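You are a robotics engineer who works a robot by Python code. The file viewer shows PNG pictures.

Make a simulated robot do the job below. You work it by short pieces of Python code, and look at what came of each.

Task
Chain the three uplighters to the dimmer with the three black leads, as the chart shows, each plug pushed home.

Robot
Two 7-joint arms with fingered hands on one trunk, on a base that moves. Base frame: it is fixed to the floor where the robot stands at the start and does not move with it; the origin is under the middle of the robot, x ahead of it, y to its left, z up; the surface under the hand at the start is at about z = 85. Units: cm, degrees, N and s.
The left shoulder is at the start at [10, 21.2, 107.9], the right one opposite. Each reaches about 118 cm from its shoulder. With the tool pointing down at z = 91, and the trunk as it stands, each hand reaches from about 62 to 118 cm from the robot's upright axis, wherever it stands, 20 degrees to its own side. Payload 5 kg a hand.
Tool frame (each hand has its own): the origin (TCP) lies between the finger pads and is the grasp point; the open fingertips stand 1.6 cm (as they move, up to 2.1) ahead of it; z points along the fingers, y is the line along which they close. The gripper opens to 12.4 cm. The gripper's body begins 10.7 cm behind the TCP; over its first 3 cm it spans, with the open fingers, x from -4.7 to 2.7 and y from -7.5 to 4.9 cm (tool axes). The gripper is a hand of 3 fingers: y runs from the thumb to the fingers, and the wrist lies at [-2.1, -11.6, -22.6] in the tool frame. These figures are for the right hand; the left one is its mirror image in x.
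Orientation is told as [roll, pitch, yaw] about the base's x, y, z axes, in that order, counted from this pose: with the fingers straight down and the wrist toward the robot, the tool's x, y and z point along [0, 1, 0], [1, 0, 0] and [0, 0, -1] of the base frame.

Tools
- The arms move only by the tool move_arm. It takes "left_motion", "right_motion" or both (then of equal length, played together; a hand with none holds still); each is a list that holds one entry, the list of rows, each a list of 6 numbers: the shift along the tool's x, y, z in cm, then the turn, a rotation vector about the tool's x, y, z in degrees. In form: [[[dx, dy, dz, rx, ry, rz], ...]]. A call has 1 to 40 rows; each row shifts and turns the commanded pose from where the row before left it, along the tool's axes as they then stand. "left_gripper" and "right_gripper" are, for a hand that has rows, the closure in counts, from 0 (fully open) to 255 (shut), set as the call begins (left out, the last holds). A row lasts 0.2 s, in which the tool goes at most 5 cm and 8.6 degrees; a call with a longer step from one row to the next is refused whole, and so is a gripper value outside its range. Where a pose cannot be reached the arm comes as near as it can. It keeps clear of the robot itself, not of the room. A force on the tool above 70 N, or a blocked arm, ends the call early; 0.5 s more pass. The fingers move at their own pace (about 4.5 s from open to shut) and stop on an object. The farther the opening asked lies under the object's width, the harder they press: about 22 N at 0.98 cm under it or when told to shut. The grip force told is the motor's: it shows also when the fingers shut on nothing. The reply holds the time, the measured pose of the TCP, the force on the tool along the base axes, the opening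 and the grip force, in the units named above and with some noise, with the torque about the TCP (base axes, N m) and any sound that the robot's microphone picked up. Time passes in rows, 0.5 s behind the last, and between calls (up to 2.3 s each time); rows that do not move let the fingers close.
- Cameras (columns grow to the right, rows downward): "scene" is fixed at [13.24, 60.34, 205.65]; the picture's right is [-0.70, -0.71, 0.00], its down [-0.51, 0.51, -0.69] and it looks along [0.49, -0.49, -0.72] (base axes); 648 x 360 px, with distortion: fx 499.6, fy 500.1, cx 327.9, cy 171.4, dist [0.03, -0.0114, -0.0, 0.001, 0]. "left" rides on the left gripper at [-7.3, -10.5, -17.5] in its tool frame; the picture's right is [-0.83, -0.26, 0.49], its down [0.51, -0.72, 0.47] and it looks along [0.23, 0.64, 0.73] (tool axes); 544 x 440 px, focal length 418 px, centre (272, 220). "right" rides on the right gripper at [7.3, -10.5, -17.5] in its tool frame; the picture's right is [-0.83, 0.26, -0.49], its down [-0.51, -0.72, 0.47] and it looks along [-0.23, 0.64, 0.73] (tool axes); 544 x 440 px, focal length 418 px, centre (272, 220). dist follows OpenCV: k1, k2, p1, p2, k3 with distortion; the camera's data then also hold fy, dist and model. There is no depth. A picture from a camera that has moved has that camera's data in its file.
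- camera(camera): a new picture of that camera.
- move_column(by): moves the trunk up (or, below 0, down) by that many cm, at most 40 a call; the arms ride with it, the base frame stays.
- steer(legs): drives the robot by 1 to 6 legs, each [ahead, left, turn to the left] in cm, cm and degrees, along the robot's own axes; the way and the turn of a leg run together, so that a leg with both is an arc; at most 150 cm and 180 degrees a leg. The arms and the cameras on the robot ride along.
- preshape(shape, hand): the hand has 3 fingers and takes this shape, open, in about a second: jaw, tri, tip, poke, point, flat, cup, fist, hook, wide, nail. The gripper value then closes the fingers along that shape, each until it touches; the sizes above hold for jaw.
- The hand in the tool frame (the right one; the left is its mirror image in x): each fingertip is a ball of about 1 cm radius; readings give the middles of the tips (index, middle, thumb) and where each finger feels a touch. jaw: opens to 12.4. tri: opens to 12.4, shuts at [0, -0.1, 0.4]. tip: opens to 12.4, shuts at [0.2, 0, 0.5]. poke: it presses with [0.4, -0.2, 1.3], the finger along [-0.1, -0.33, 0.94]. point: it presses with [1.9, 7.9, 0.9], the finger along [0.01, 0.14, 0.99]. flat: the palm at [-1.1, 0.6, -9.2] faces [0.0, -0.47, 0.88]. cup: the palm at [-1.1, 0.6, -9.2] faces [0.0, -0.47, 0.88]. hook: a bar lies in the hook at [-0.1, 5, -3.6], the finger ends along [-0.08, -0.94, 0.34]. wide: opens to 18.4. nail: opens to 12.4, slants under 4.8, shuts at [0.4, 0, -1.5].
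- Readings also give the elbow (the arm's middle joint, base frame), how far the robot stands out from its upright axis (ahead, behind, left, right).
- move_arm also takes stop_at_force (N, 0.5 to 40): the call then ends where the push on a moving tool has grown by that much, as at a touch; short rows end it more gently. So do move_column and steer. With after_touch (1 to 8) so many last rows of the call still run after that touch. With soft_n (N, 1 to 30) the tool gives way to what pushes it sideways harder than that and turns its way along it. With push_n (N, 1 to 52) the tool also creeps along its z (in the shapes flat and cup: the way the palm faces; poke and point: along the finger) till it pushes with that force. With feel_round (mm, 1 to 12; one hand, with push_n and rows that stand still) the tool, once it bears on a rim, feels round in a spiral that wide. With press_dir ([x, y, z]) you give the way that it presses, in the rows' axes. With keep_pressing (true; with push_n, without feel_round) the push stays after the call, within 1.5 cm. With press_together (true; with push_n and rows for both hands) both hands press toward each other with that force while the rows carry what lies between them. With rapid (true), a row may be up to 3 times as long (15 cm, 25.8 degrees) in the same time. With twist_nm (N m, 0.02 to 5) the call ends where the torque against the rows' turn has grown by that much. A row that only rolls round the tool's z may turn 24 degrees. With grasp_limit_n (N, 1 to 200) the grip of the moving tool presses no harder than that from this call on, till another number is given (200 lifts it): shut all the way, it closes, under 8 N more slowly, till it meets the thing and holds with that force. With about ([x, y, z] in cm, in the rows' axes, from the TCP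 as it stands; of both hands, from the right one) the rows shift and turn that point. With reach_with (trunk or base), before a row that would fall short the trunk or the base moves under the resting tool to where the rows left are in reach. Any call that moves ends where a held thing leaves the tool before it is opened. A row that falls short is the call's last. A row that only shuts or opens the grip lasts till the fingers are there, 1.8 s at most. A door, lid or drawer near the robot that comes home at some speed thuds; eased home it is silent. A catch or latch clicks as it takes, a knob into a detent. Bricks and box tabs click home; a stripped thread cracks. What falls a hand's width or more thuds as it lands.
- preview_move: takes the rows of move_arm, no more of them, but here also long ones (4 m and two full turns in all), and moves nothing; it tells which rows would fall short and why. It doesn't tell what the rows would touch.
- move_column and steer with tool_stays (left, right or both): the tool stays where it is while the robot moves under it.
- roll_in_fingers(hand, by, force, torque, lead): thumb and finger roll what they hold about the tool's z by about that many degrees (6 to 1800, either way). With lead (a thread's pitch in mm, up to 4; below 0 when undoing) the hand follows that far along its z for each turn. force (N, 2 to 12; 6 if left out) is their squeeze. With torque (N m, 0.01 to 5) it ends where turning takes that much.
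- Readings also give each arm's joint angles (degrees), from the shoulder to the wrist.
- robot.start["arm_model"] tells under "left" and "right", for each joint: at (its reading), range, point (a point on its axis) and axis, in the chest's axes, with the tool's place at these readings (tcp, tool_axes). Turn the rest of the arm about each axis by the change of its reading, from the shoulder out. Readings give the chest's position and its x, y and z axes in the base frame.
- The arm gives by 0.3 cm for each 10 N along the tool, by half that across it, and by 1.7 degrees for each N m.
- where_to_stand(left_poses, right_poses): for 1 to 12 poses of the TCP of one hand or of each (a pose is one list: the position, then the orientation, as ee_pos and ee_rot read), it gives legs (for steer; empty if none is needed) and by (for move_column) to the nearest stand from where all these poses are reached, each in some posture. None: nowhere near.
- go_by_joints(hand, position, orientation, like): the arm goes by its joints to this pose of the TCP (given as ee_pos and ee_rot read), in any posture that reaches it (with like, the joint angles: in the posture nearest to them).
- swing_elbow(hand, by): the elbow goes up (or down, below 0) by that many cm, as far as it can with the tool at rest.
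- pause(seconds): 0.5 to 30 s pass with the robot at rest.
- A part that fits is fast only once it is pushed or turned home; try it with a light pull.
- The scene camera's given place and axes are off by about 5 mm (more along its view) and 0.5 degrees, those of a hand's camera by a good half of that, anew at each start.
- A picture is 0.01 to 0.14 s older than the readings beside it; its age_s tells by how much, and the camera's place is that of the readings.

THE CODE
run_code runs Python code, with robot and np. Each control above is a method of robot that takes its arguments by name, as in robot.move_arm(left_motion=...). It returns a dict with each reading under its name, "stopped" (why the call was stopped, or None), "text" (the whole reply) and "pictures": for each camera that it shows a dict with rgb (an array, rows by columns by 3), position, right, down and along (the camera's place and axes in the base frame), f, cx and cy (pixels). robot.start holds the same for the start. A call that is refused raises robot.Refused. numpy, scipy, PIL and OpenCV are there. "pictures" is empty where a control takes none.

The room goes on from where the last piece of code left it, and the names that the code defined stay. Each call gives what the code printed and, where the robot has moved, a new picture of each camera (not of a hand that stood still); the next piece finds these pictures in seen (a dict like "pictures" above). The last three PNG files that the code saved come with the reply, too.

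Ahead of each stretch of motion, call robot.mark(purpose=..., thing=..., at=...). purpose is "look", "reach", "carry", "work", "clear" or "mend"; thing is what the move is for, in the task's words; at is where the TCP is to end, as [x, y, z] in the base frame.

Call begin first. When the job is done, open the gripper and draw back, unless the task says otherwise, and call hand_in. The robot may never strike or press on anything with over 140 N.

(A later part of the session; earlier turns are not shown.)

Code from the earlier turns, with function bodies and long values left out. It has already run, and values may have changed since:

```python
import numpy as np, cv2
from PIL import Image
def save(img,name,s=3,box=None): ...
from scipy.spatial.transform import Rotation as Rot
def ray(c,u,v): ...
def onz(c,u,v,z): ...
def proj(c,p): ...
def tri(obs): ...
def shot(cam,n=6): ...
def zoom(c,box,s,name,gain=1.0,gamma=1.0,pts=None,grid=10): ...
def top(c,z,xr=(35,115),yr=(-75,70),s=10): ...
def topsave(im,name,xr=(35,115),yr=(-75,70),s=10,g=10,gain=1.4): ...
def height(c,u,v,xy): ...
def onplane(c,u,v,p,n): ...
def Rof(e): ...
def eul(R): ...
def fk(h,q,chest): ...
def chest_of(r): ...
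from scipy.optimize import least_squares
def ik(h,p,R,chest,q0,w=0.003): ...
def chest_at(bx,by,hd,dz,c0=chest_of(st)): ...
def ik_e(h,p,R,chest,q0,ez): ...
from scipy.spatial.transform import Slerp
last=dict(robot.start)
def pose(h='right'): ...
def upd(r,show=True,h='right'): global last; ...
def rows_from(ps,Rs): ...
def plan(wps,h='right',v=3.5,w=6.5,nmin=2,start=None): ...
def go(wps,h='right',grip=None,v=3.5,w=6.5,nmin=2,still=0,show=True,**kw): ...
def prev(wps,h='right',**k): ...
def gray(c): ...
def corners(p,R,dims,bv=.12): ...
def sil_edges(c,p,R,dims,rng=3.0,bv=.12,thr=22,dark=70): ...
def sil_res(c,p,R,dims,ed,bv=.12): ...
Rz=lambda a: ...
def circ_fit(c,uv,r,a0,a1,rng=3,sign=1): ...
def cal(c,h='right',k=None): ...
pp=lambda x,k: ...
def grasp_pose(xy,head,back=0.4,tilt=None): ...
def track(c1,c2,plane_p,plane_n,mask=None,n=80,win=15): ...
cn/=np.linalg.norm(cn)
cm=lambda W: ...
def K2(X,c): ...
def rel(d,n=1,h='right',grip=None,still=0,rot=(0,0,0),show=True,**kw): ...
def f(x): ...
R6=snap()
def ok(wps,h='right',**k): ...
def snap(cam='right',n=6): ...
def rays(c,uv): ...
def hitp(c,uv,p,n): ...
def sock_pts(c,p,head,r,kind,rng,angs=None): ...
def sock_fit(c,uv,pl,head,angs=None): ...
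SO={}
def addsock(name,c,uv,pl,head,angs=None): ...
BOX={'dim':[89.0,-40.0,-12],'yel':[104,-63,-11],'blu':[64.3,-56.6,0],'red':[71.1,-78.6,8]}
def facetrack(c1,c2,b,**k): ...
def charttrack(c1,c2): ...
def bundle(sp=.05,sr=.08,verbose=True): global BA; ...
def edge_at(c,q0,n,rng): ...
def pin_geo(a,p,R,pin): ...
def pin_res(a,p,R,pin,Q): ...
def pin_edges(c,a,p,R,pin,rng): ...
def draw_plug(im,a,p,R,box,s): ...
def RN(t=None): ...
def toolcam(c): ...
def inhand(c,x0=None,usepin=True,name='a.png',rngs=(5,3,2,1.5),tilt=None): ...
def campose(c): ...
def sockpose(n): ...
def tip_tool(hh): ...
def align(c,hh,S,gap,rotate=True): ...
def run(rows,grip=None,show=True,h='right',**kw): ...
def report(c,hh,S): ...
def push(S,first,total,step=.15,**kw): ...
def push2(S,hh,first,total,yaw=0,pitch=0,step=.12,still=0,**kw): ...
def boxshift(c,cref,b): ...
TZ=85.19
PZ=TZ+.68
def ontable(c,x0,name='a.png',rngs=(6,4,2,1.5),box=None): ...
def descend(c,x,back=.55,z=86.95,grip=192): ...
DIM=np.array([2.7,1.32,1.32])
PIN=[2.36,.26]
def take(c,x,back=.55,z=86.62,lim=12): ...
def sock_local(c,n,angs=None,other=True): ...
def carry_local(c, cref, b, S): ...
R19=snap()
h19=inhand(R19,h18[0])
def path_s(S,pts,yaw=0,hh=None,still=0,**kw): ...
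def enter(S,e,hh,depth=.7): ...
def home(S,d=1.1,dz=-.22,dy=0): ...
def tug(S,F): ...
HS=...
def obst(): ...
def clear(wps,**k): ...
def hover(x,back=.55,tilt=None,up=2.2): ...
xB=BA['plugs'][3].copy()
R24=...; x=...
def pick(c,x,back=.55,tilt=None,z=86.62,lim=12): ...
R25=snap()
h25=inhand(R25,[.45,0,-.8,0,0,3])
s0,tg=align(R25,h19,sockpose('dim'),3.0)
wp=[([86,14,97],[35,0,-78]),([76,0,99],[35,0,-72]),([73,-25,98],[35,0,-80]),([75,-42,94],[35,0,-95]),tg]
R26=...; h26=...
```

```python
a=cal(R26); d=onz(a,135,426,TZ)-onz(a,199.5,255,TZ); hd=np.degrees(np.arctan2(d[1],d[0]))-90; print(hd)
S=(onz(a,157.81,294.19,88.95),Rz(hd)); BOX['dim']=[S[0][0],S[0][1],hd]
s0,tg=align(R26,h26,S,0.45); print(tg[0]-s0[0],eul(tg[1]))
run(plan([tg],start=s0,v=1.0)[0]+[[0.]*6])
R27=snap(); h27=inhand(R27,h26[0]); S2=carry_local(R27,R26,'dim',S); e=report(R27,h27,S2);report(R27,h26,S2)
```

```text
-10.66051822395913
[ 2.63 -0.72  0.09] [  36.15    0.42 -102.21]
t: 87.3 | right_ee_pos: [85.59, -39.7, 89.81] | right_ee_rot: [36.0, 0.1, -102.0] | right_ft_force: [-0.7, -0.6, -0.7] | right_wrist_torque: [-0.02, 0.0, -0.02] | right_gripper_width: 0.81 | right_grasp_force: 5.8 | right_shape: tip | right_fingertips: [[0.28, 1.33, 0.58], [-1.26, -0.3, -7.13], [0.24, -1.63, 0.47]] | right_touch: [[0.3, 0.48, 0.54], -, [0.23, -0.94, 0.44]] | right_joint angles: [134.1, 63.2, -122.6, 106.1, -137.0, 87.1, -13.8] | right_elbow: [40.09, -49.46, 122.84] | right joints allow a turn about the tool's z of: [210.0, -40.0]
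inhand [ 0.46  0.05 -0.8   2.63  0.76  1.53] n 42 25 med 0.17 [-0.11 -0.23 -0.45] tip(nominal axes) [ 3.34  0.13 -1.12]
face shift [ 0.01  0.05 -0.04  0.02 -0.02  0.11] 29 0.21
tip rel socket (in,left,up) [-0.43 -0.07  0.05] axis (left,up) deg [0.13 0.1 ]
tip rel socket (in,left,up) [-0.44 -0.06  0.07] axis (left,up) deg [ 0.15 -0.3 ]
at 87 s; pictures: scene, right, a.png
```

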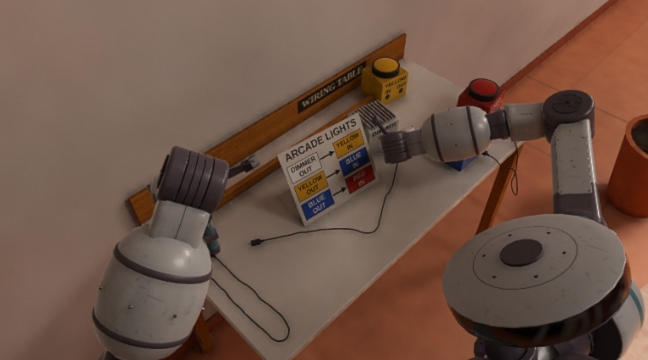

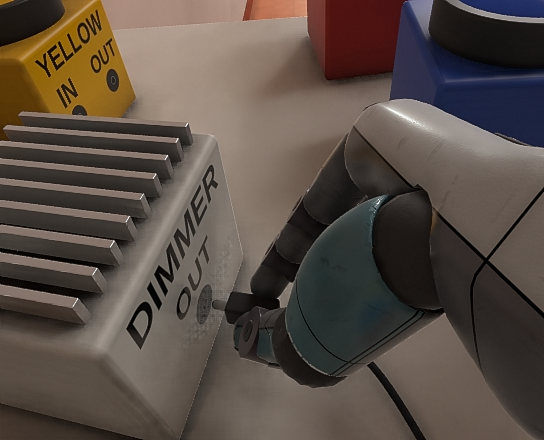

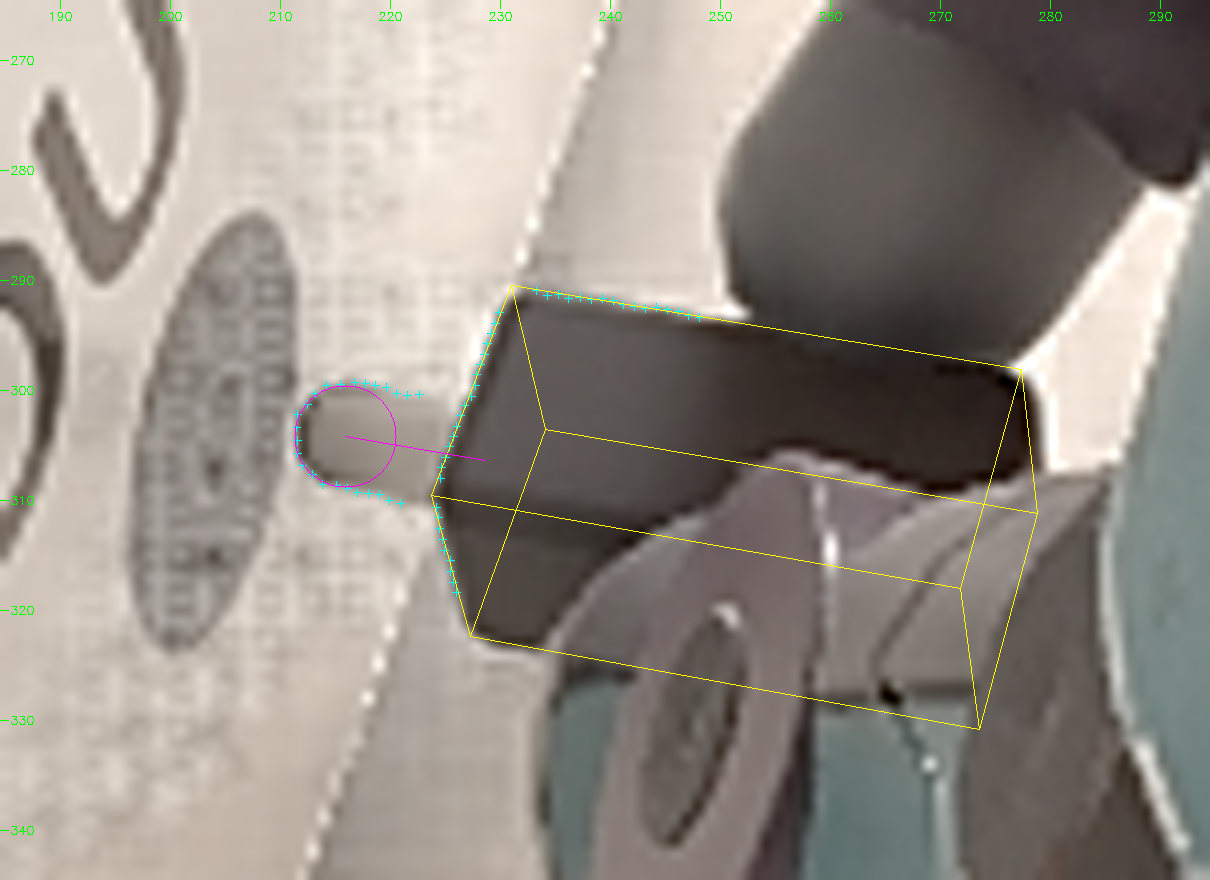

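```python
def tug(S,F):
    d=(F[0]-3.6)/17.6; return path_s(S,[[d*i/4,0,.22*i/4] for i in range(1,5)],still=2)
def insert(c,hh,cref,b,S,S2,thing):
    e=report(c,hh,S2); robot.mark(purpose='work',thing=thing,at=list(pose()[0]+S2[1][:,0]*1.5))
    F=enter(S2,e,hh)
    c2=snap(); h2=inhand(c2,hh[0],usepin=False,rngs=(4,2,1.5),tilt=CUR); S3=carry_local(c2,cref,b,S); e=report(c2,h2,S3)
    if not(e[0]>.28 and np.abs(F[1:]).max()<3): print('NOT ENTERED'); return False
    F=home(S3); snapd='snap' in last['text']
    c3=snap(); zoom(c3,(200,275,300,345),11,'b.png',2.2,.6)
    if not snapd: print('NO SNAP'); return False
    F=tug(S3,F); c4=snap(); zoom(c4,(200,275,300,345),11,'c.png',2.2,.6); carry_local(c4,cref,b,S); return F
CUR=35
res=insert(R27,h27,R26,'dim',S,S2,'plug into dimmer OUT')
```

```text
tip rel socket (in,left,up) [-0.43 -0.07  0.05] axis (left,up) deg [0.13 0.1 ]
t: 89.0 | right_ee_pos: [86.5, -39.79, 89.82] | right_ee_rot: [35.6, 0.2, -103.6] | right_ft_force: [-6.2, 0.6, 1.1] | right_mean force: [-6.34, 0.47, 1.26] | right_wrist_torque: [0.0, -0.01, 0.02] | right_gripper_width: 0.86 | right_grasp_force: 17.1 | right_shape: tip | right_fingertips: [[0.28, 1.18, 0.49], [-1.27, -0.24, -7.07], [0.13, -1.55, 0.25]] | right_touch: [[0.32, 0.59, 0.52], -, [0.16, -0.7, 0.4]] | right_joint angles: [133.3, 61.7, -122.0, 103.9, -135.8, 87.6, -13.3] | right_elbow: [41.19, -48.98, 123.15] | right joints allow a turn about the tool's z of: [210.0, -40.0]
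   force (in,left,up) [-6.32 -0.71  1.26]
inhand [ 0.42  0.04 -0.74  1.23 -0.62  3.86] n 34 0 med 0.02 [-0.02 -1.04  0.37] tip(nominal axes) [ 3.16  0.25 -0.9 ]
face shift [ 0.03  0.06 -0.11 -0.11 -0.03  0.08] 24 0.29
tip rel socket (in,left,up) [0.36 0.1  0.16] axis (left,up) deg [0.85 1.36]
t: 90.9 | right_ee_pos: [87.21, -39.82, 89.84] | right_ee_rot: [35.8, 0.2, -103.6] | right_ft_force: [-14.7, 2.4, 5.0] | right_mean force: [-15.29, 2.62, 4.77] | right_wrist_torque: [-0.02, 0.07, -0.04] | right_gripper_width: 0.86 | right_grasp_force: 17.0 | right_shape: tip | right_fingertips: [[0.28, 1.18, 0.49], [-1.27, -0.24, -7.07], [0.02, -1.57, 0.25]] | right_touch: [[0.17, 0.68, 0.52], -, [0.04, -0.81, 0.29]] | right_joint angles: [132.9, 60.9, -121.6, 102.5, -135.4, 87.1, -13.8] | right_elbow: [41.97, -48.46, 122.67] | right joints allow a turn about the tool's z of: [210.0, -40.0] | heard: snap
   force (in,left,up) [-15.51  -0.25   4.77]
t: 92.2 | right_ee_pos: [87.01, -39.65, 89.76] | right_ee_rot: [35.9, 0.2, -103.4] | right_ft_force: [3.9, -0.8, -0.3] | right_mean force: [2.91, -2.09, 0.78] | right_wrist_torque: [-0.08, -0.02, -0.02] | right_gripper_width: 0.86 | right_grasp_force: 17.1 | right_shape: tip | right_fingertips: [[0.28, 1.18, 0.49], [-1.27, -0.24, -7.07], [0.37, -1.56, 0.38]] | right_touch: [[0.27, 0.55, 0.49], -, [0.28, -0.87, 0.38]] | right_joint angles: [133.0, 61.5, -121.5, 103.5, -136.0, 87.5, -13.5] | right_elbow: [41.5, -48.52, 122.62] | right joints allow a turn about the tool's z of: [210.0, -40.0]
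   force (in,left,up) [ 3.25 -1.52  0.78]
face shift [ 0.01 -0.04 -0.12 -0.17 -0.02  0.12] 23 0.34
at 92 s; pictures: scene, right, a.png, b.png, c.png
```

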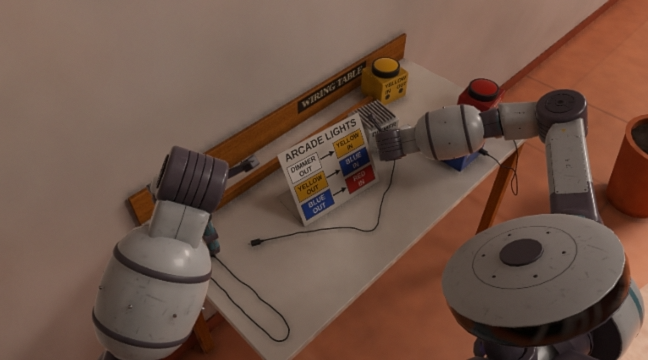

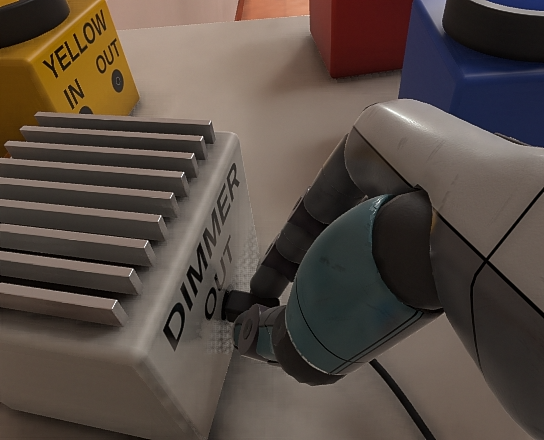

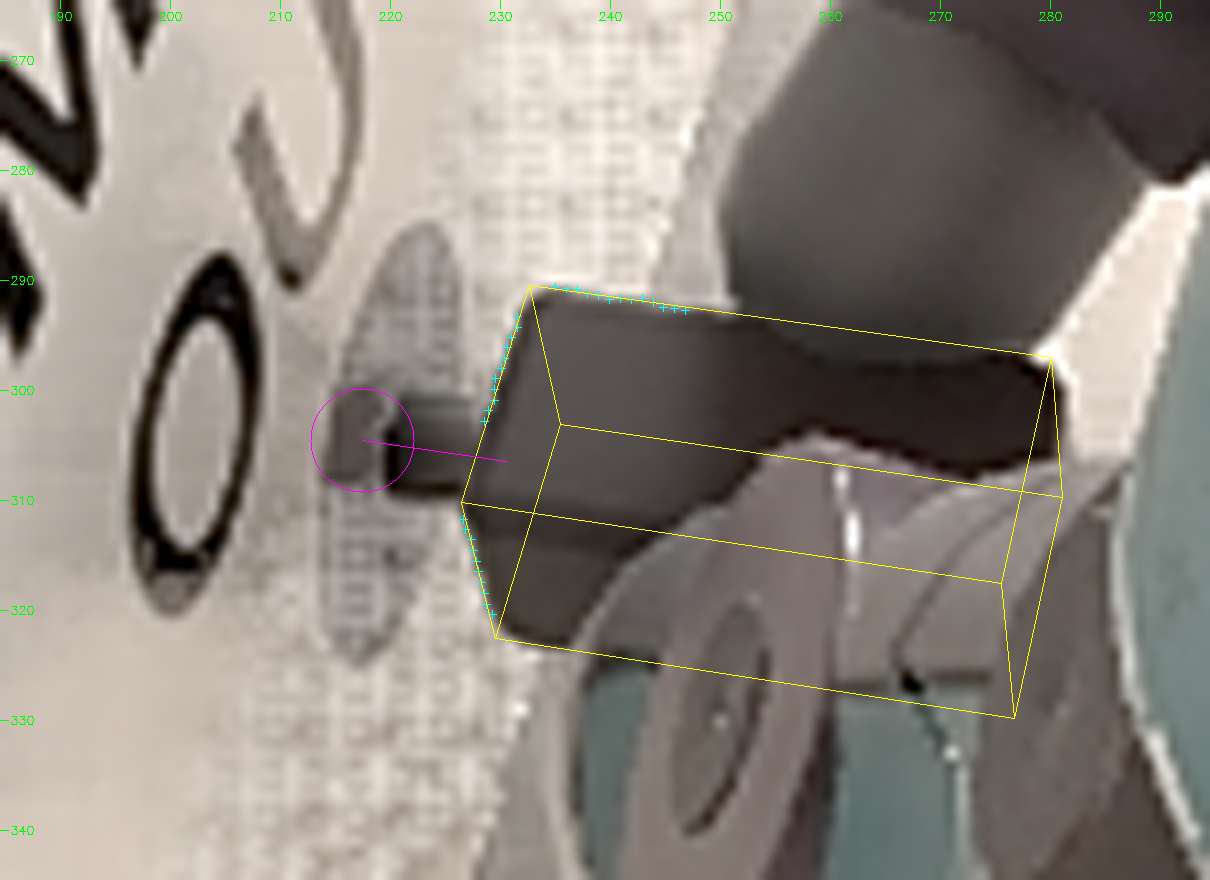

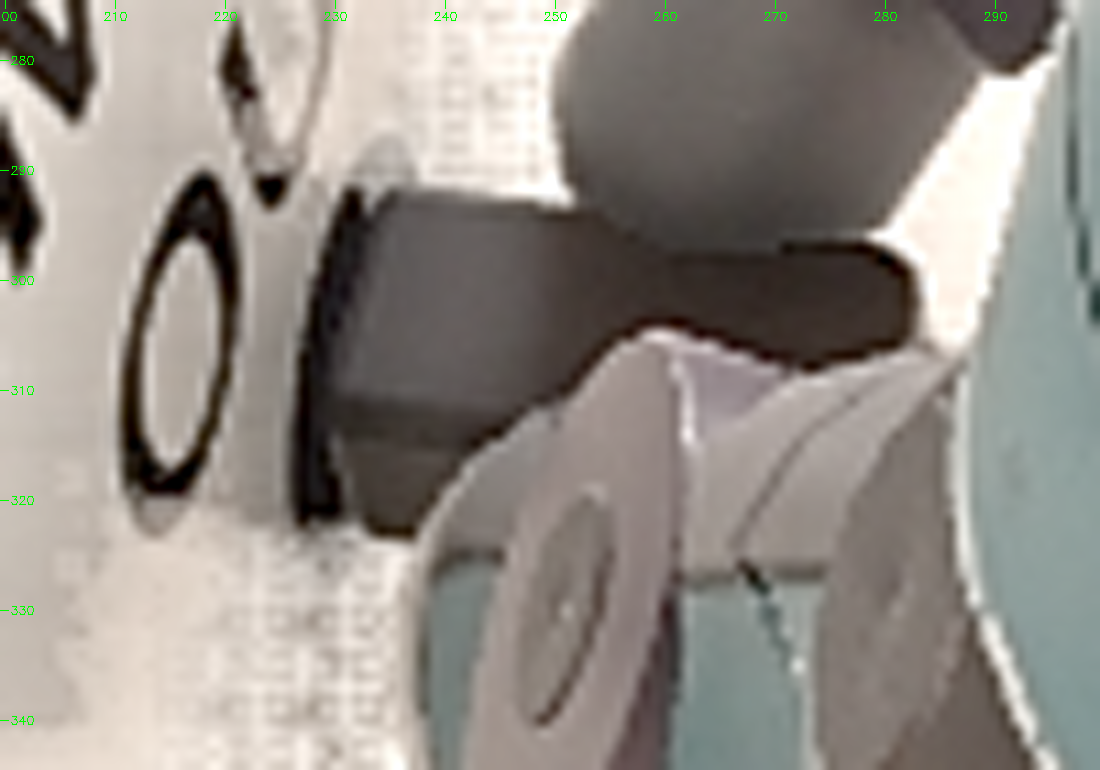

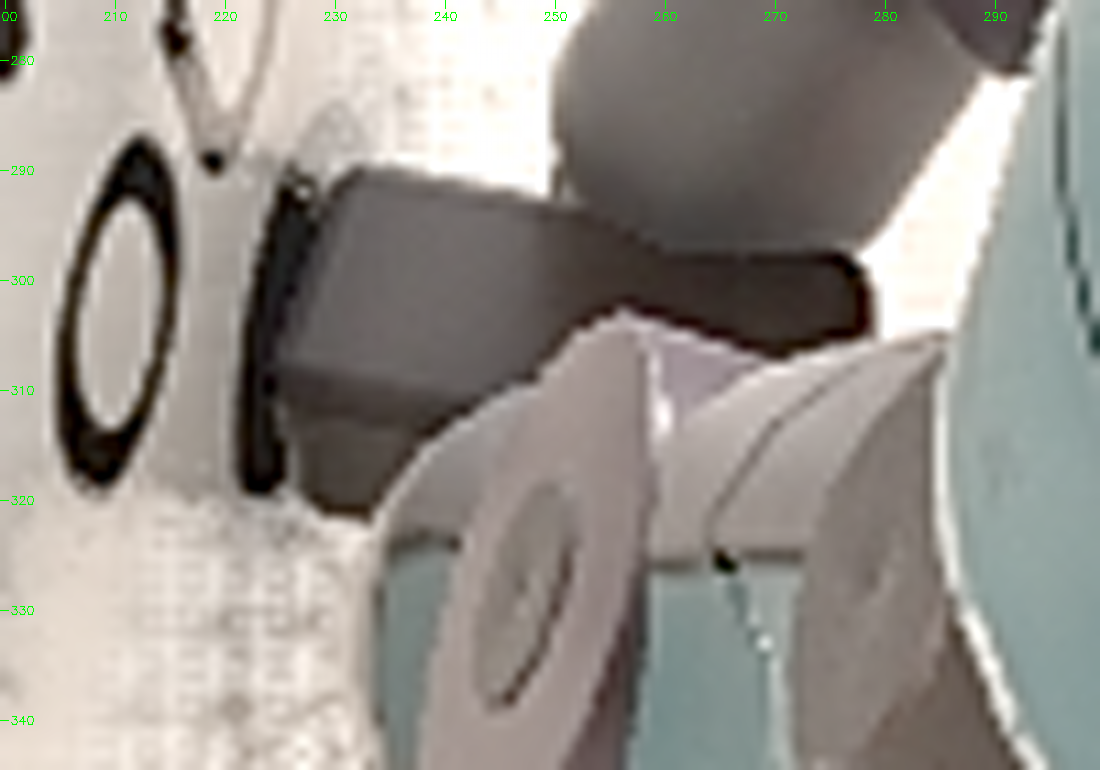

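```python
S7=snap('scene',10); sc=cal(S7,'scene')
def scene_plug(sc,uv,hd,name='a.png'):
    x=np.r_[onz(sc,*uv,PZ)[:2],hd]; PR=lambda x:(np.r_[x[:2],PZ],Rz(x[2]))
    for rng in (2.5,2,1.5):
        ed=sil_edges(sc,*PR(x),DIM,rng=rng,thr=20,dark=80); x=least_squares(lambda x:sil_res(sc,*PR(x),DIM,ed),x,loss='soft_l1',f_scale=.4).x
    box=np.array([uv[0]-25,uv[1]-18,uv[0]+25,uv[1]+18]).astype(int); im=zoom(sc,box,20,name,1.6,.8,pts=[e[2] for e in ed]); draw_plug(im,sc,*PR(x),box,20); Image.fromarray(im).save(name); print('scene plug',x); return x
xB2=scene_plug(sc,(256.3,242.3),60)
topsave(top(sc,TZ+.2,(45,120),(-95,40)),'b.png',(45,120),(-95,40))
p,R=pose(); CUR=30
wp=[(p+[-2,0,3.5],None),([78,-35,99],[35,0,-90]),([75,-8,100],[33,0,-55]),([80,13,96],[31,0,-36]),hover(xB2,tilt=CUR)]
clear(wp),ok(wp,v=4)
g,e=grasp_pose(xB2[:2],xB2[2],.55,CUR); clear([(np.r_[g,86.6],e)],start=(wp[-1][0],Rof(e)))
```

```text
scene plug [88.88 15.61 64.24]
clearance {'dim': (0.8, 0, 5), 'dimtop': (3.5, 0, 1), 'blu': (7.3, 3, 3), 'chart': (3.1, 0, 7)}
21 every row is in reach
clearance {'chart': (4.9, 3, 4)}
at 92 s; pictures: scene, a.png, b.png
```

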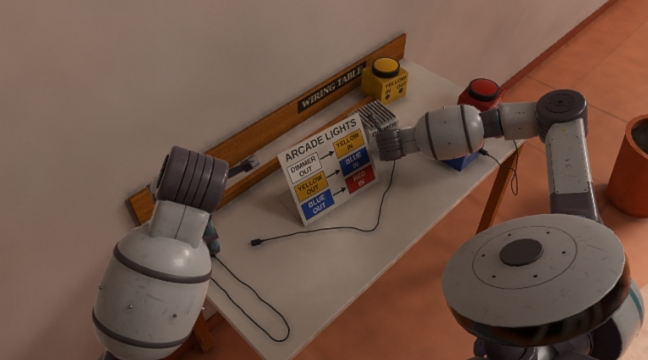

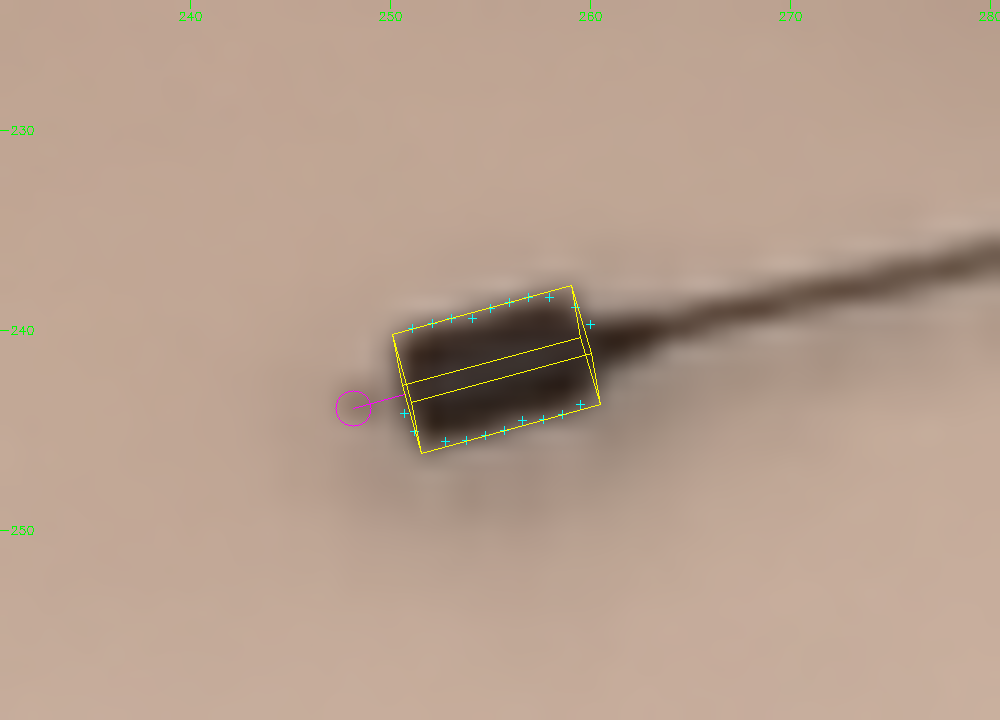

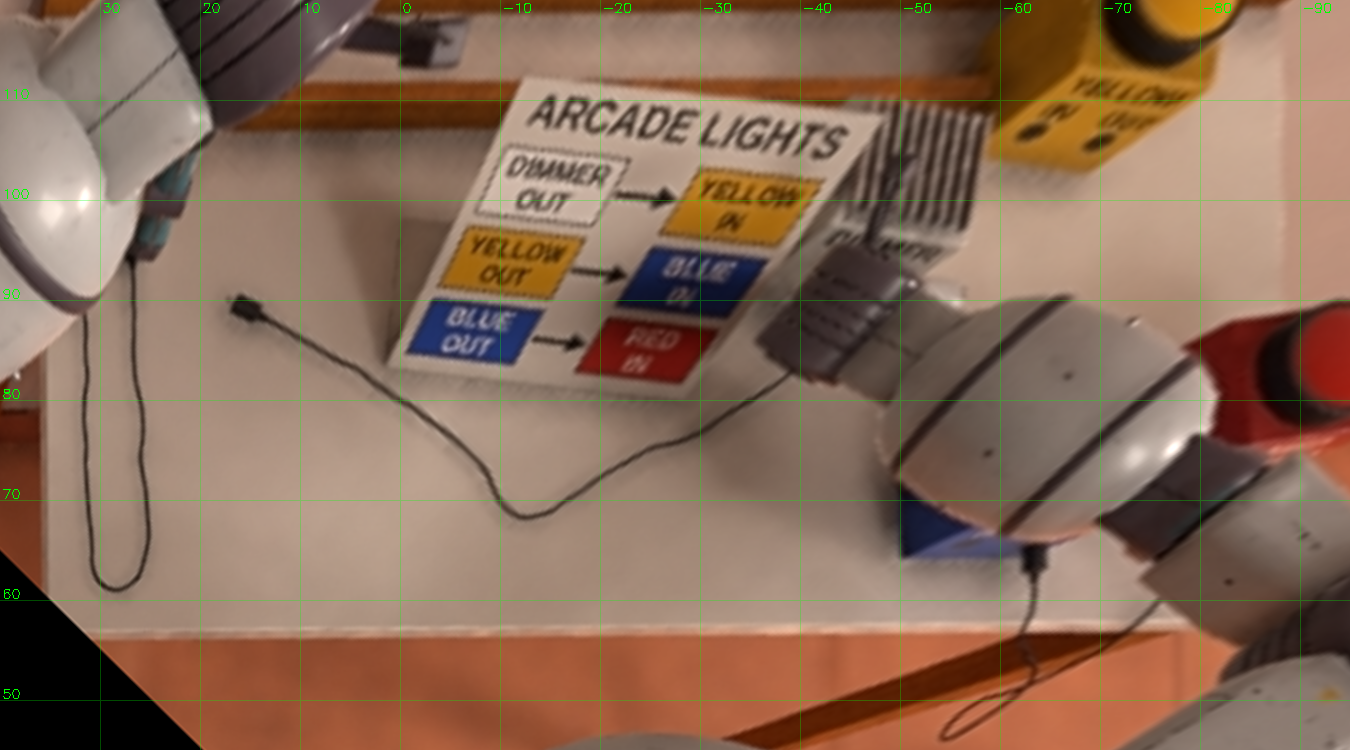

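```python
def leave_and_go(wp,frm,to,v=4):
    robot.mark(purpose='clear',thing=frm,at=list(wp[0][0])); run([[0.]*6]*1,grip=190,show=False); print(last['right_gripper_width'],last['right_ft_force'],last.get('right_touch'))
    robot.mark(purpose='reach',thing=to,at=[*wp[-1][0][:2],86.7]); return go(wp,v=v,still=1)
leave_and_go(wp,'plug in dimmer OUT','other plug of the second black lead')
R28=snap(); x=ontable(R28,xB2,rngs=(9,5,3,1.5))
```

```text
3.08 [0.3, 0.1, -0.5] None
t: 99.5 | right_ee_pos: [87.7, 15.12, 89.23] | right_ee_rot: [29.9, 0.0, -25.9] | right_ft_force: [1.1, -0.1, -0.6] | right_wrist_torque: [-0.01, -0.01, 0.0] | right_gripper_width: 3.13 | right_grasp_force: 0.1 | right_shape: tip | right_fingertips: [[0.04, 2.61, 0.54], [-1.25, -0.39, -5.66], [-0.04, -2.69, 0.41]] | right_joint angles: [130.1, 31.1, -116.4, 109.4, -140.6, 59.2, -43.1] | right_elbow: [58.31, -30.14, 124.61] | right joints allow a turn about the tool's z of: [360.0, -160.0]
on table [88.83 15.69 63.03] 71 0.21
at 100 s; pictures: scene, right, a.png
```

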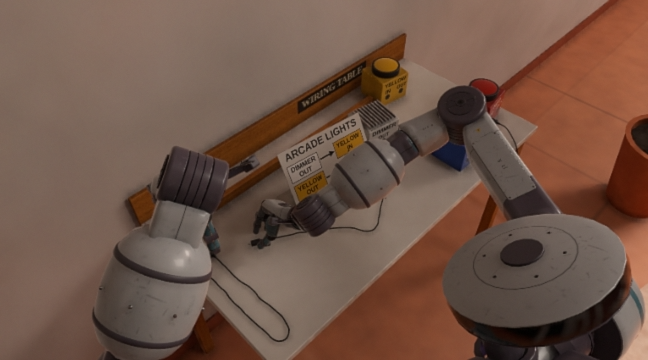

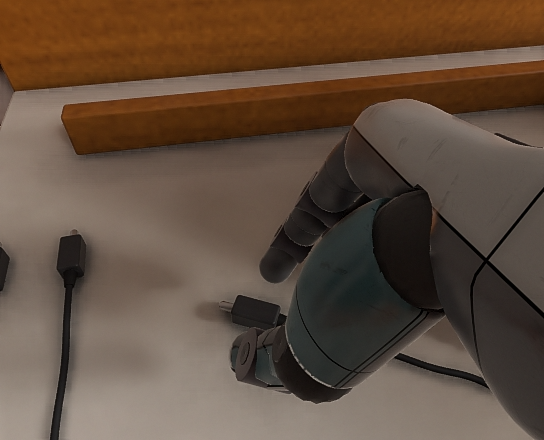

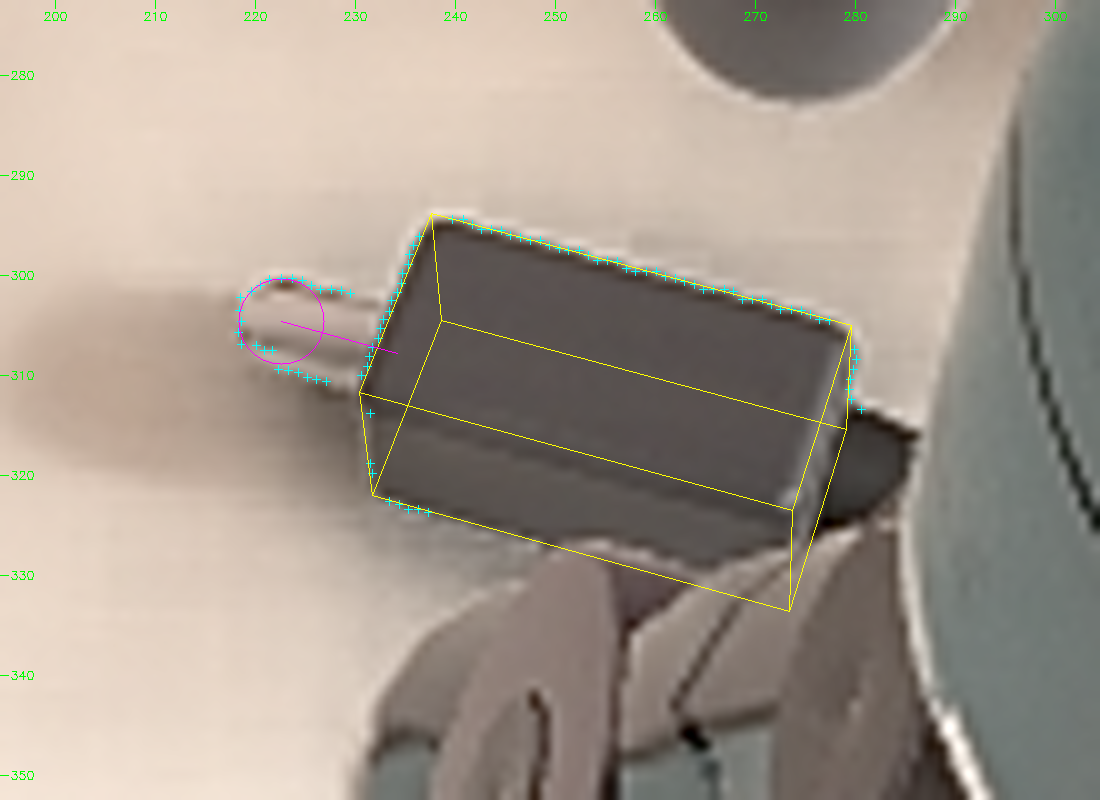

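```python
pick(R28,x,tilt=CUR)
robot.mark(purpose='carry',thing='other plug of the second black lead to yellow IN',at=[98,-58.5,90])
rel([-.6,0,2.8],4)
R29=snap(); h29=inhand(R29,[.45,0,-.8,0,0,3],tilt=CUR)
o=sock_fit(R26,(70,77.5),sockpose('yout')[0],-10); print(tri([(cal(R26),*o['edge']['uv']),(cal(R6),*SO['yout'][0][1]['edge']['uv'])]),sockpose('yout')[0])
a=cal(R6); d=onz(a,48,125.2,TZ)-onz(a,115,85.8,TZ); print(np.degrees(np.arctan2(d[1],d[0]))-90)
BOX['yel'][2]=-10
s0,tg=align(R29,h29,sockpose('yin'),3.0); print(tg[0],eul(tg[1]))
wp=[([80,12,97],[30,0,-33]),([75,-8,101],[30,0,-50]),([77,-35,103],[30,0,-78]),([85,-54,101],[30,0,-96]),([93,-58.5,94],[30,0,-102]),tg]
clear(wp),ok(wp,v=3,w=5)
```

```text
t: 100.7 | right_ee_pos: [88.61, 15.01, 86.68] | right_ee_rot: [30.0, 0.0, -26.8] | right_ft_force: [0.1, -1.7, 3.7] | right_wrist_torque: [0.06, 0.11, 0.05] | right_gripper_width: 3.11 | right_grasp_force: 0.0 | right_shape: tip | right_fingertips: [[0.04, 2.61, 0.54], [-1.25, -0.39, -5.66], [-0.04, -2.69, 0.41]] | right_touch: [-, -, [-0.82, -2.93, 1.57]] | right_joint angles: [127.6, 30.5, -116.6, 107.2, -142.7, 58.8, -42.2] | right_elbow: [58.93, -29.96, 123.0] | right joints allow a turn about the tool's z of: [360.0, -160.0]
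t: 103.1 | right_ee_pos: [88.58, 14.92, 86.72] | right_ee_rot: [30.0, 0.1, -26.8] | right_ft_force: [-0.3, 0.6, 2.4] | right_mean force: [-0.91, 0.52, 2.61] | right_wrist_torque: [0.03, 0.07, -0.05] | right_gripper_width: 1.0 | right_grasp_force: 11.9 | right_shape: tip | right_fingertips: [[0.32, 1.18, 0.49], [-1.18, -0.43, -6.97], [0.06, -1.58, 0.32]] | right_touch: [[0.27, 0.59, 0.47], -, [0.01, -1.01, 0.57]] | right_joint angles: [127.6, 30.5, -116.6, 107.2, -142.7, 58.8, -42.1] | right_elbow: [58.76, -29.94, 122.99] | right joints allow a turn about the tool's z of: [360.0, -160.0]
t: 104.4 | right_ee_pos: [88.05, 14.95, 89.46] | right_ee_rot: [30.0, -0.1, -26.9] | right_ft_force: [-0.1, -0.3, -0.8] | right_wrist_torque: [0.04, 0.03, 0.0] | right_gripper_width: 1.0 | right_grasp_force: 5.3 | right_shape: tip | right_fingertips: [[0.31, 1.41, 0.47], [-1.11, -0.32, -7.14], [0.03, -1.63, 0.39]] | right_touch: [[0.23, 0.58, 0.5], -, [0.06, -0.87, 0.36]] | right_joint angles: [130.2, 31.0, -116.2, 109.0, -140.2, 59.8, -42.8] | right_elbow: [58.46, -30.11, 124.85] | right joints allow a turn about the tool's z of: [360.0, -160.0]
inhand [ 0.56  0.04 -0.84  0.65  1.04  2.79] n 50 25 med 0.38 [-0.16 -1.66 -0.67] tip(nominal axes) [ 3.29  0.13 -1.17]
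{'edge': (array([103.2 , -66.36,  88.99]), np.float64(1.086), array([70.05, 77.75]), np.float64(0.018)), 'ring': (array([103.19, -66.42,  88.97]), np.float64(0.362), array([70.4 , 77.61]), np.float64(0.017))}
(array([103.02, -66.05,  89.07]), array([0.07, 0.07])) [103.25 -66.1   88.91]
-9.290723445136337
[ 98.12 -58.47  90.  ] [  31.08   -0.77 -102.79]
clearance {'dim': (2.4, 30, 7), 'dimtop': (2.3, 30, 9), 'yel': (4.7, 30, 5), 'yeltop': (6.4, 30, 5), 'blu': (6.5, 22, 3), 'blutop': (3.9, 22, 3), 'chart': (5.4, 0, 4)}
35 every row is in reach
at 104 s; pictures: scene, right, a.png
```

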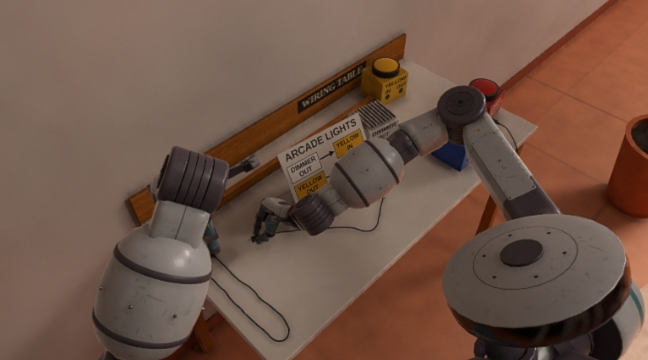

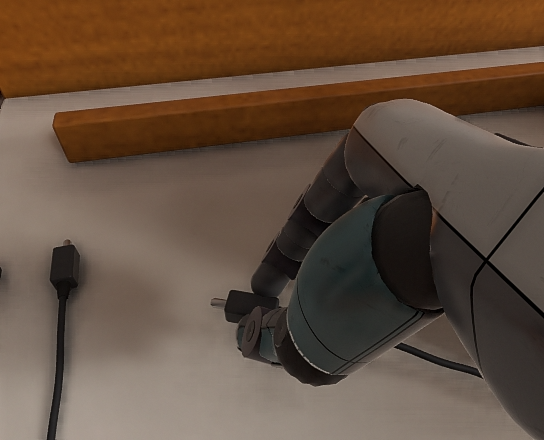

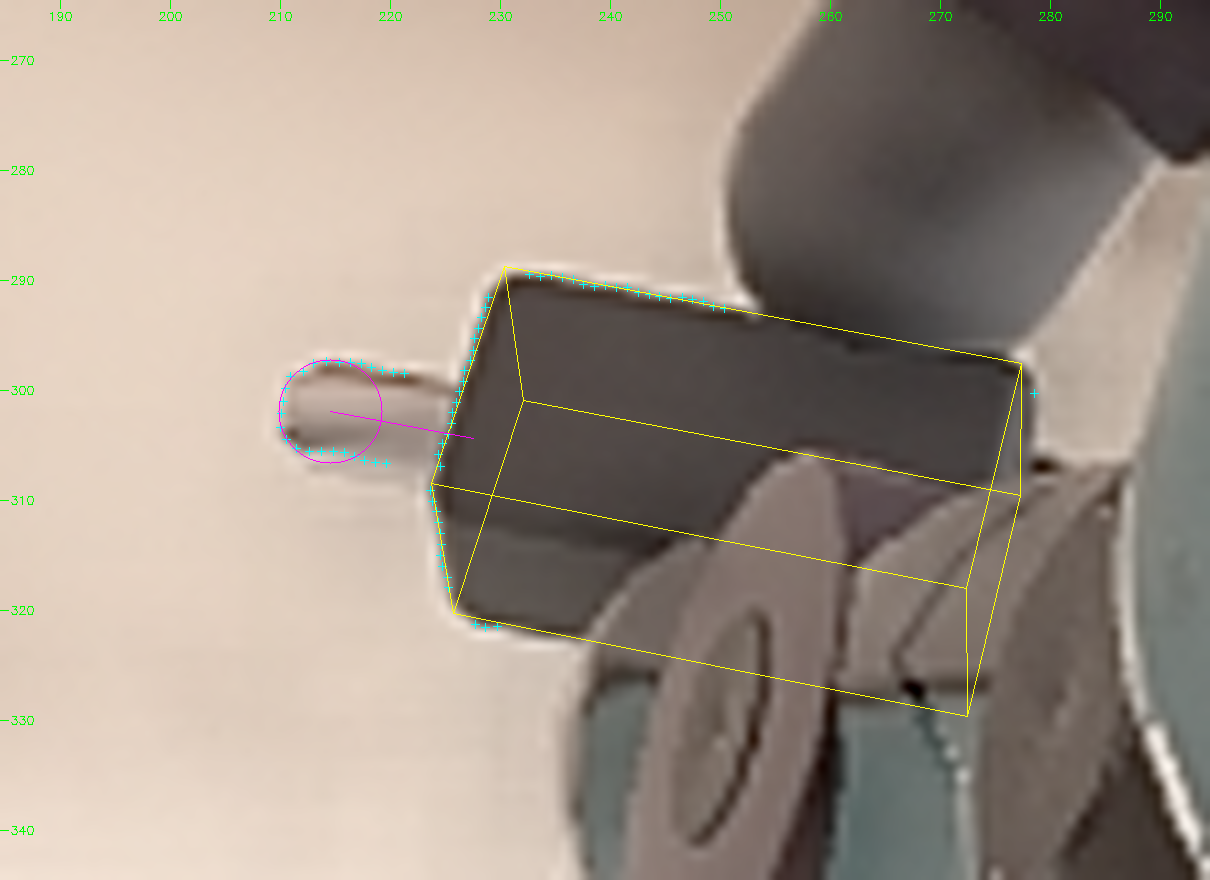

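```python
go(wp,v=3,w=5,still=1)
R30=snap(); h30=inhand(R30,h29[0],tilt=CUR); S=sock_local(R30,'yin'); report(R30,h30,S)
zoom(R30,(100,170,300,440),5,'b.png',1.6,.8);
```

```text
t: 112.1 | right_ee_pos: [97.91, -58.45, 89.92] | right_ee_rot: [31.3, -0.4, -102.6] | right_ft_force: [0.0, 0.0, -0.6] | right_wrist_torque: [-0.01, 0.0, 0.0] | right_gripper_width: 0.74 | right_grasp_force: 5.6 | right_shape: tip | right_fingertips: [[0.25, 1.45, 0.6], [-1.11, -0.32, -7.14], [0.15, -1.56, 0.43]] | right_touch: [[0.23, 0.62, 0.55], -, [0.09, -0.77, 0.36]] | right_joint angles: [127.9, 56.4, -118.1, 67.4, -127.9, 67.6, -40.1] | right_elbow: [45.24, -46.04, 121.04] | right joints allow a turn about the tool's z of: [70.0, -150.0]
inhand [ 0.55  0.07 -0.87  3.23  2.81  2.52] n 46 25 med 0.23 [ 0.03 -0.56 -0.48] tip(nominal axes) [ 3.34  0.09 -1.33]
{'edge': (array([104.3 , -59.75,  89.03]), np.float64(0.713), array([157.35, 288.7 ]), np.float64(0.09)), 'ring': (array([104.32, -59.61,  88.83]), np.float64(0.31), array([157.07, 292.74]), np.float64(0.016))}
{'edge': (array([104.27, -59.91,  88.61]), np.float64(1.114), array([159.96, 290.37]), np.float64(0.023)), 'ring': (array([104.3 , -59.7 ,  89.08]), np.float64(0.32), array([156.8 , 288.89]), np.float64(0.026))}
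{'edge': (array([103.15, -66.22,  88.98]), np.float64(1.085), array([196.74, 207.24]), np.float64(0.022)), 'ring': (array([103.18, -66.06,  89.01]), np.float64(0.254), array([195.87, 208.51]), np.float64(0.026))}
socket model [104.32 -59.59  88.91] -10 local [104.12 -59.64  89.04  -8.57] 0.31
tip rel socket (in,left,up) [-2.85 -0.03 -0.36] axis (left,up) deg [-1.55 -1.58]
at 112 s; pictures: scene, right, a.png, b.png
```

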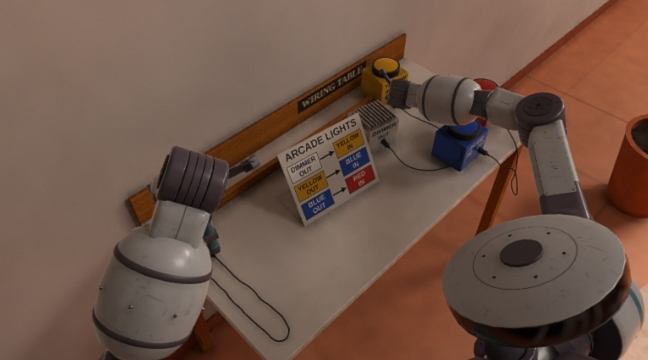

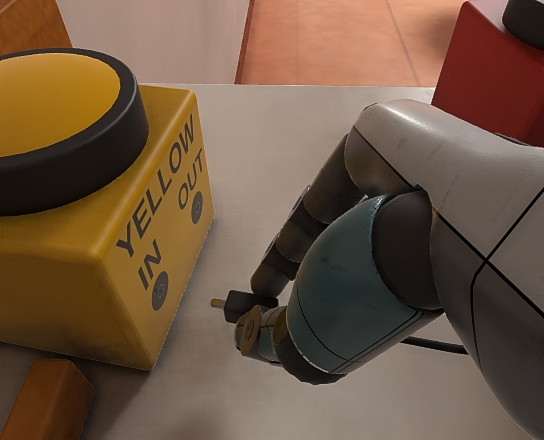

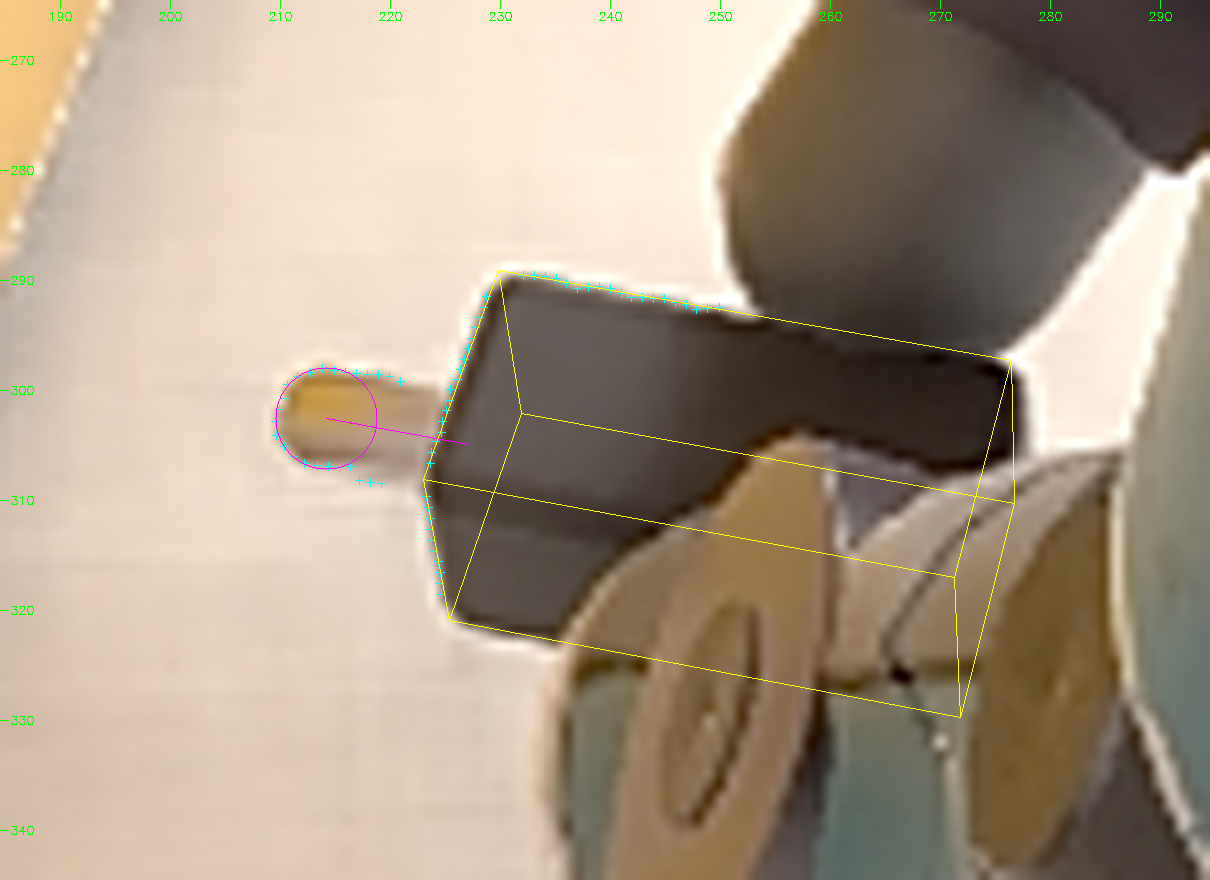

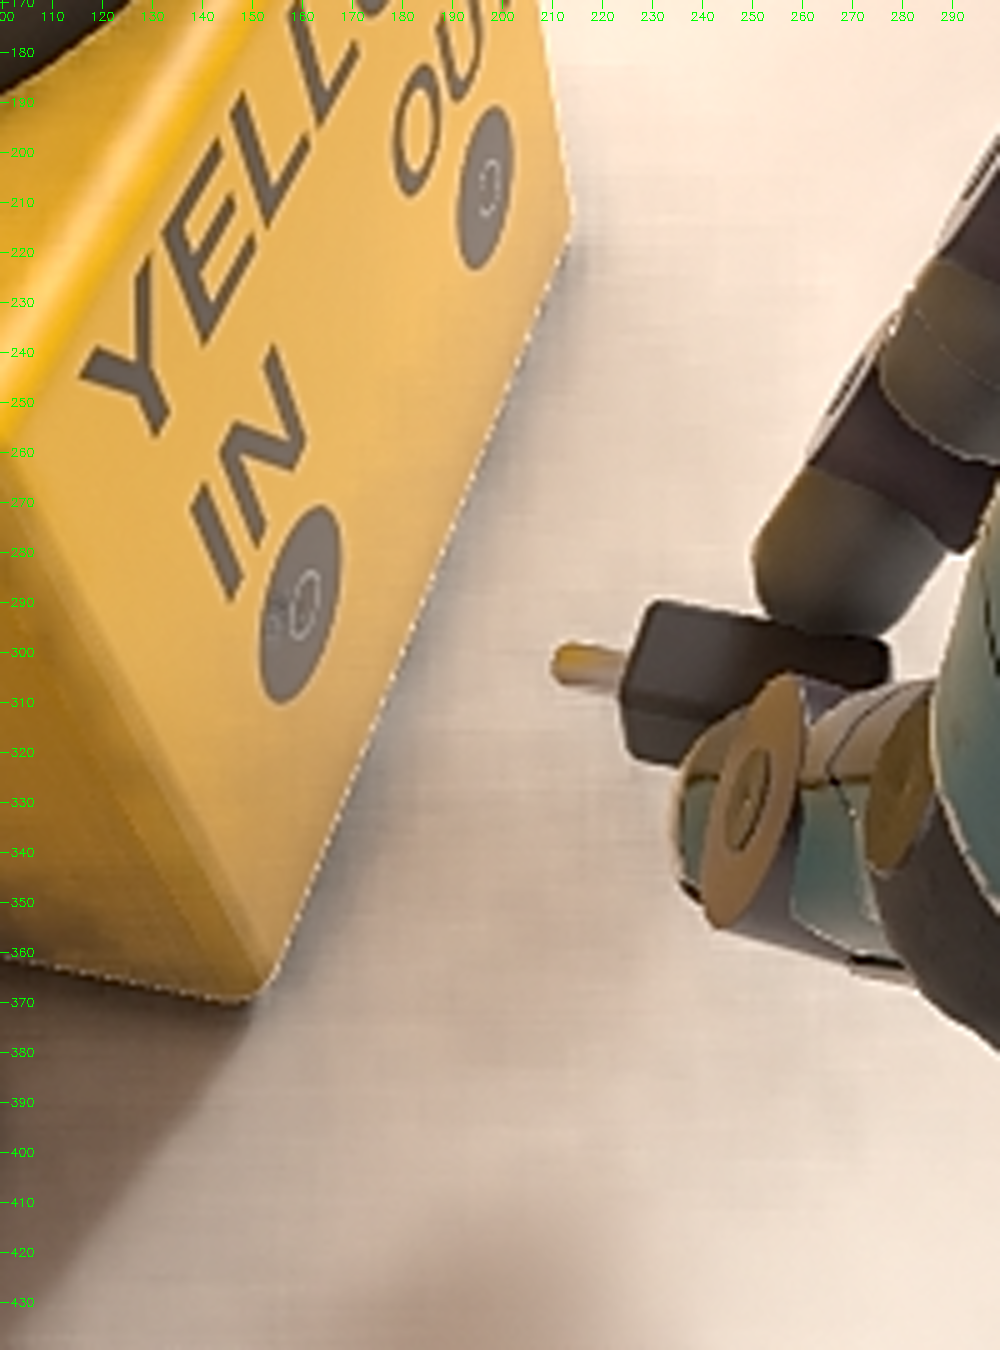

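```python
def inhand(c,x0=None,usepin=True,name='a.png',rngs=(5,3,2,1.5),tilt=None):
    a=toolcam(c); ti,tt=c['tips'][0],c['tips'][2]; ax=(tt-ti)/np.linalg.norm(tt-ti); mid=(ti+tt)/2-ax*0.135; N=RN(tilt)
    th=proj(a,tt); ix=proj(a,ti)
    PR=lambda x:(mid+N@x[:3],N@Rot.from_euler('xyz',x[3:6],degrees=True).as_matrix())
    x=np.array(x0,float)
    for rng in rngs:
        p,R=PR(x); ed=[e for e in sil_edges(a,p,R,DIM,rng=rng,thr=10,dark=75) if np.linalg.norm(e[2]-th)>27 and np.linalg.norm(e[2]-ix)>19.5 and not(e[2][0]>th[0]-14 and e[2][1]>th[1]-31)]
        Q=pin_edges(c,a,p,R,PIN,rng) if usepin else np.zeros((0,2))
        def f(x):
            p,R=PR(x); return np.r_[sil_res(a,p,R,DIM,ed)/.6,pin_res(a,p,R,PIN,Q)/.9,(mid-p)@R[:,1]/.05,np.degrees(ax@R[:,0])/2,np.degrees(ax@R[:,2])/3,((N.T@p)[2]+1.03)/.05,x[4]/2]
        s=least_squares(f,x,loss='soft_l1',f_scale=1.); x=s.x
    p,R=PR(x); print('inhand',x,'n',len(ed),len(Q),'med',np.median(abs(s.fun)).round(2),s.fun[-5:],'tip',N.T@(p+R[:,0]*PIN[0]))
    if name:
        box=np.array([185,265,295,345]); im=zoom(c,box,11,name,1.8,.7,pts=[e[2] for e in ed]+list(Q)); draw_plug(im,a,p,R,box,11); Image.fromarray(im).save(name)
    return x,p,R
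h30=inhand(R30,h30[0],tilt=CUR,name=None); inhand(R27,h27[0],name=None); inhand(R19,h19[0],name=None)
a=cal(R30); d=onz(a,155,364,TZ)-onz(a,213,219,TZ); hd=np.degrees(np.arctan2(d[1],d[0]))-90; print(hd)
S8=snap('scene',10); zoom(S8,(370,85,530,200),9,'a.png',1.7,.8);
```

```text
inhand [ 0.51  0.15 -0.73  3.38  2.24  2.64] n 45 25 med 0.13 [-1.7  -0.35 -0.52 -0.99  1.12] tip [ 3.3   0.18 -1.17]
inhand [ 0.45  0.08 -0.76  2.81  0.59  1.61] n 42 25 med 0.13 [-0.54 -0.13 -0.5  -0.27  0.3 ] tip [ 3.32  0.16 -1.07]
inhand [ 0.54  0.01 -0.78  0.06  0.01  2.97] n 45 25 med 0.26 [ 0.4  -0.79 -0.07  0.61  0.01] tip [ 3.3   0.32 -1.  ]
-8.756416886341157
at 112 s; pictures: a.png
```

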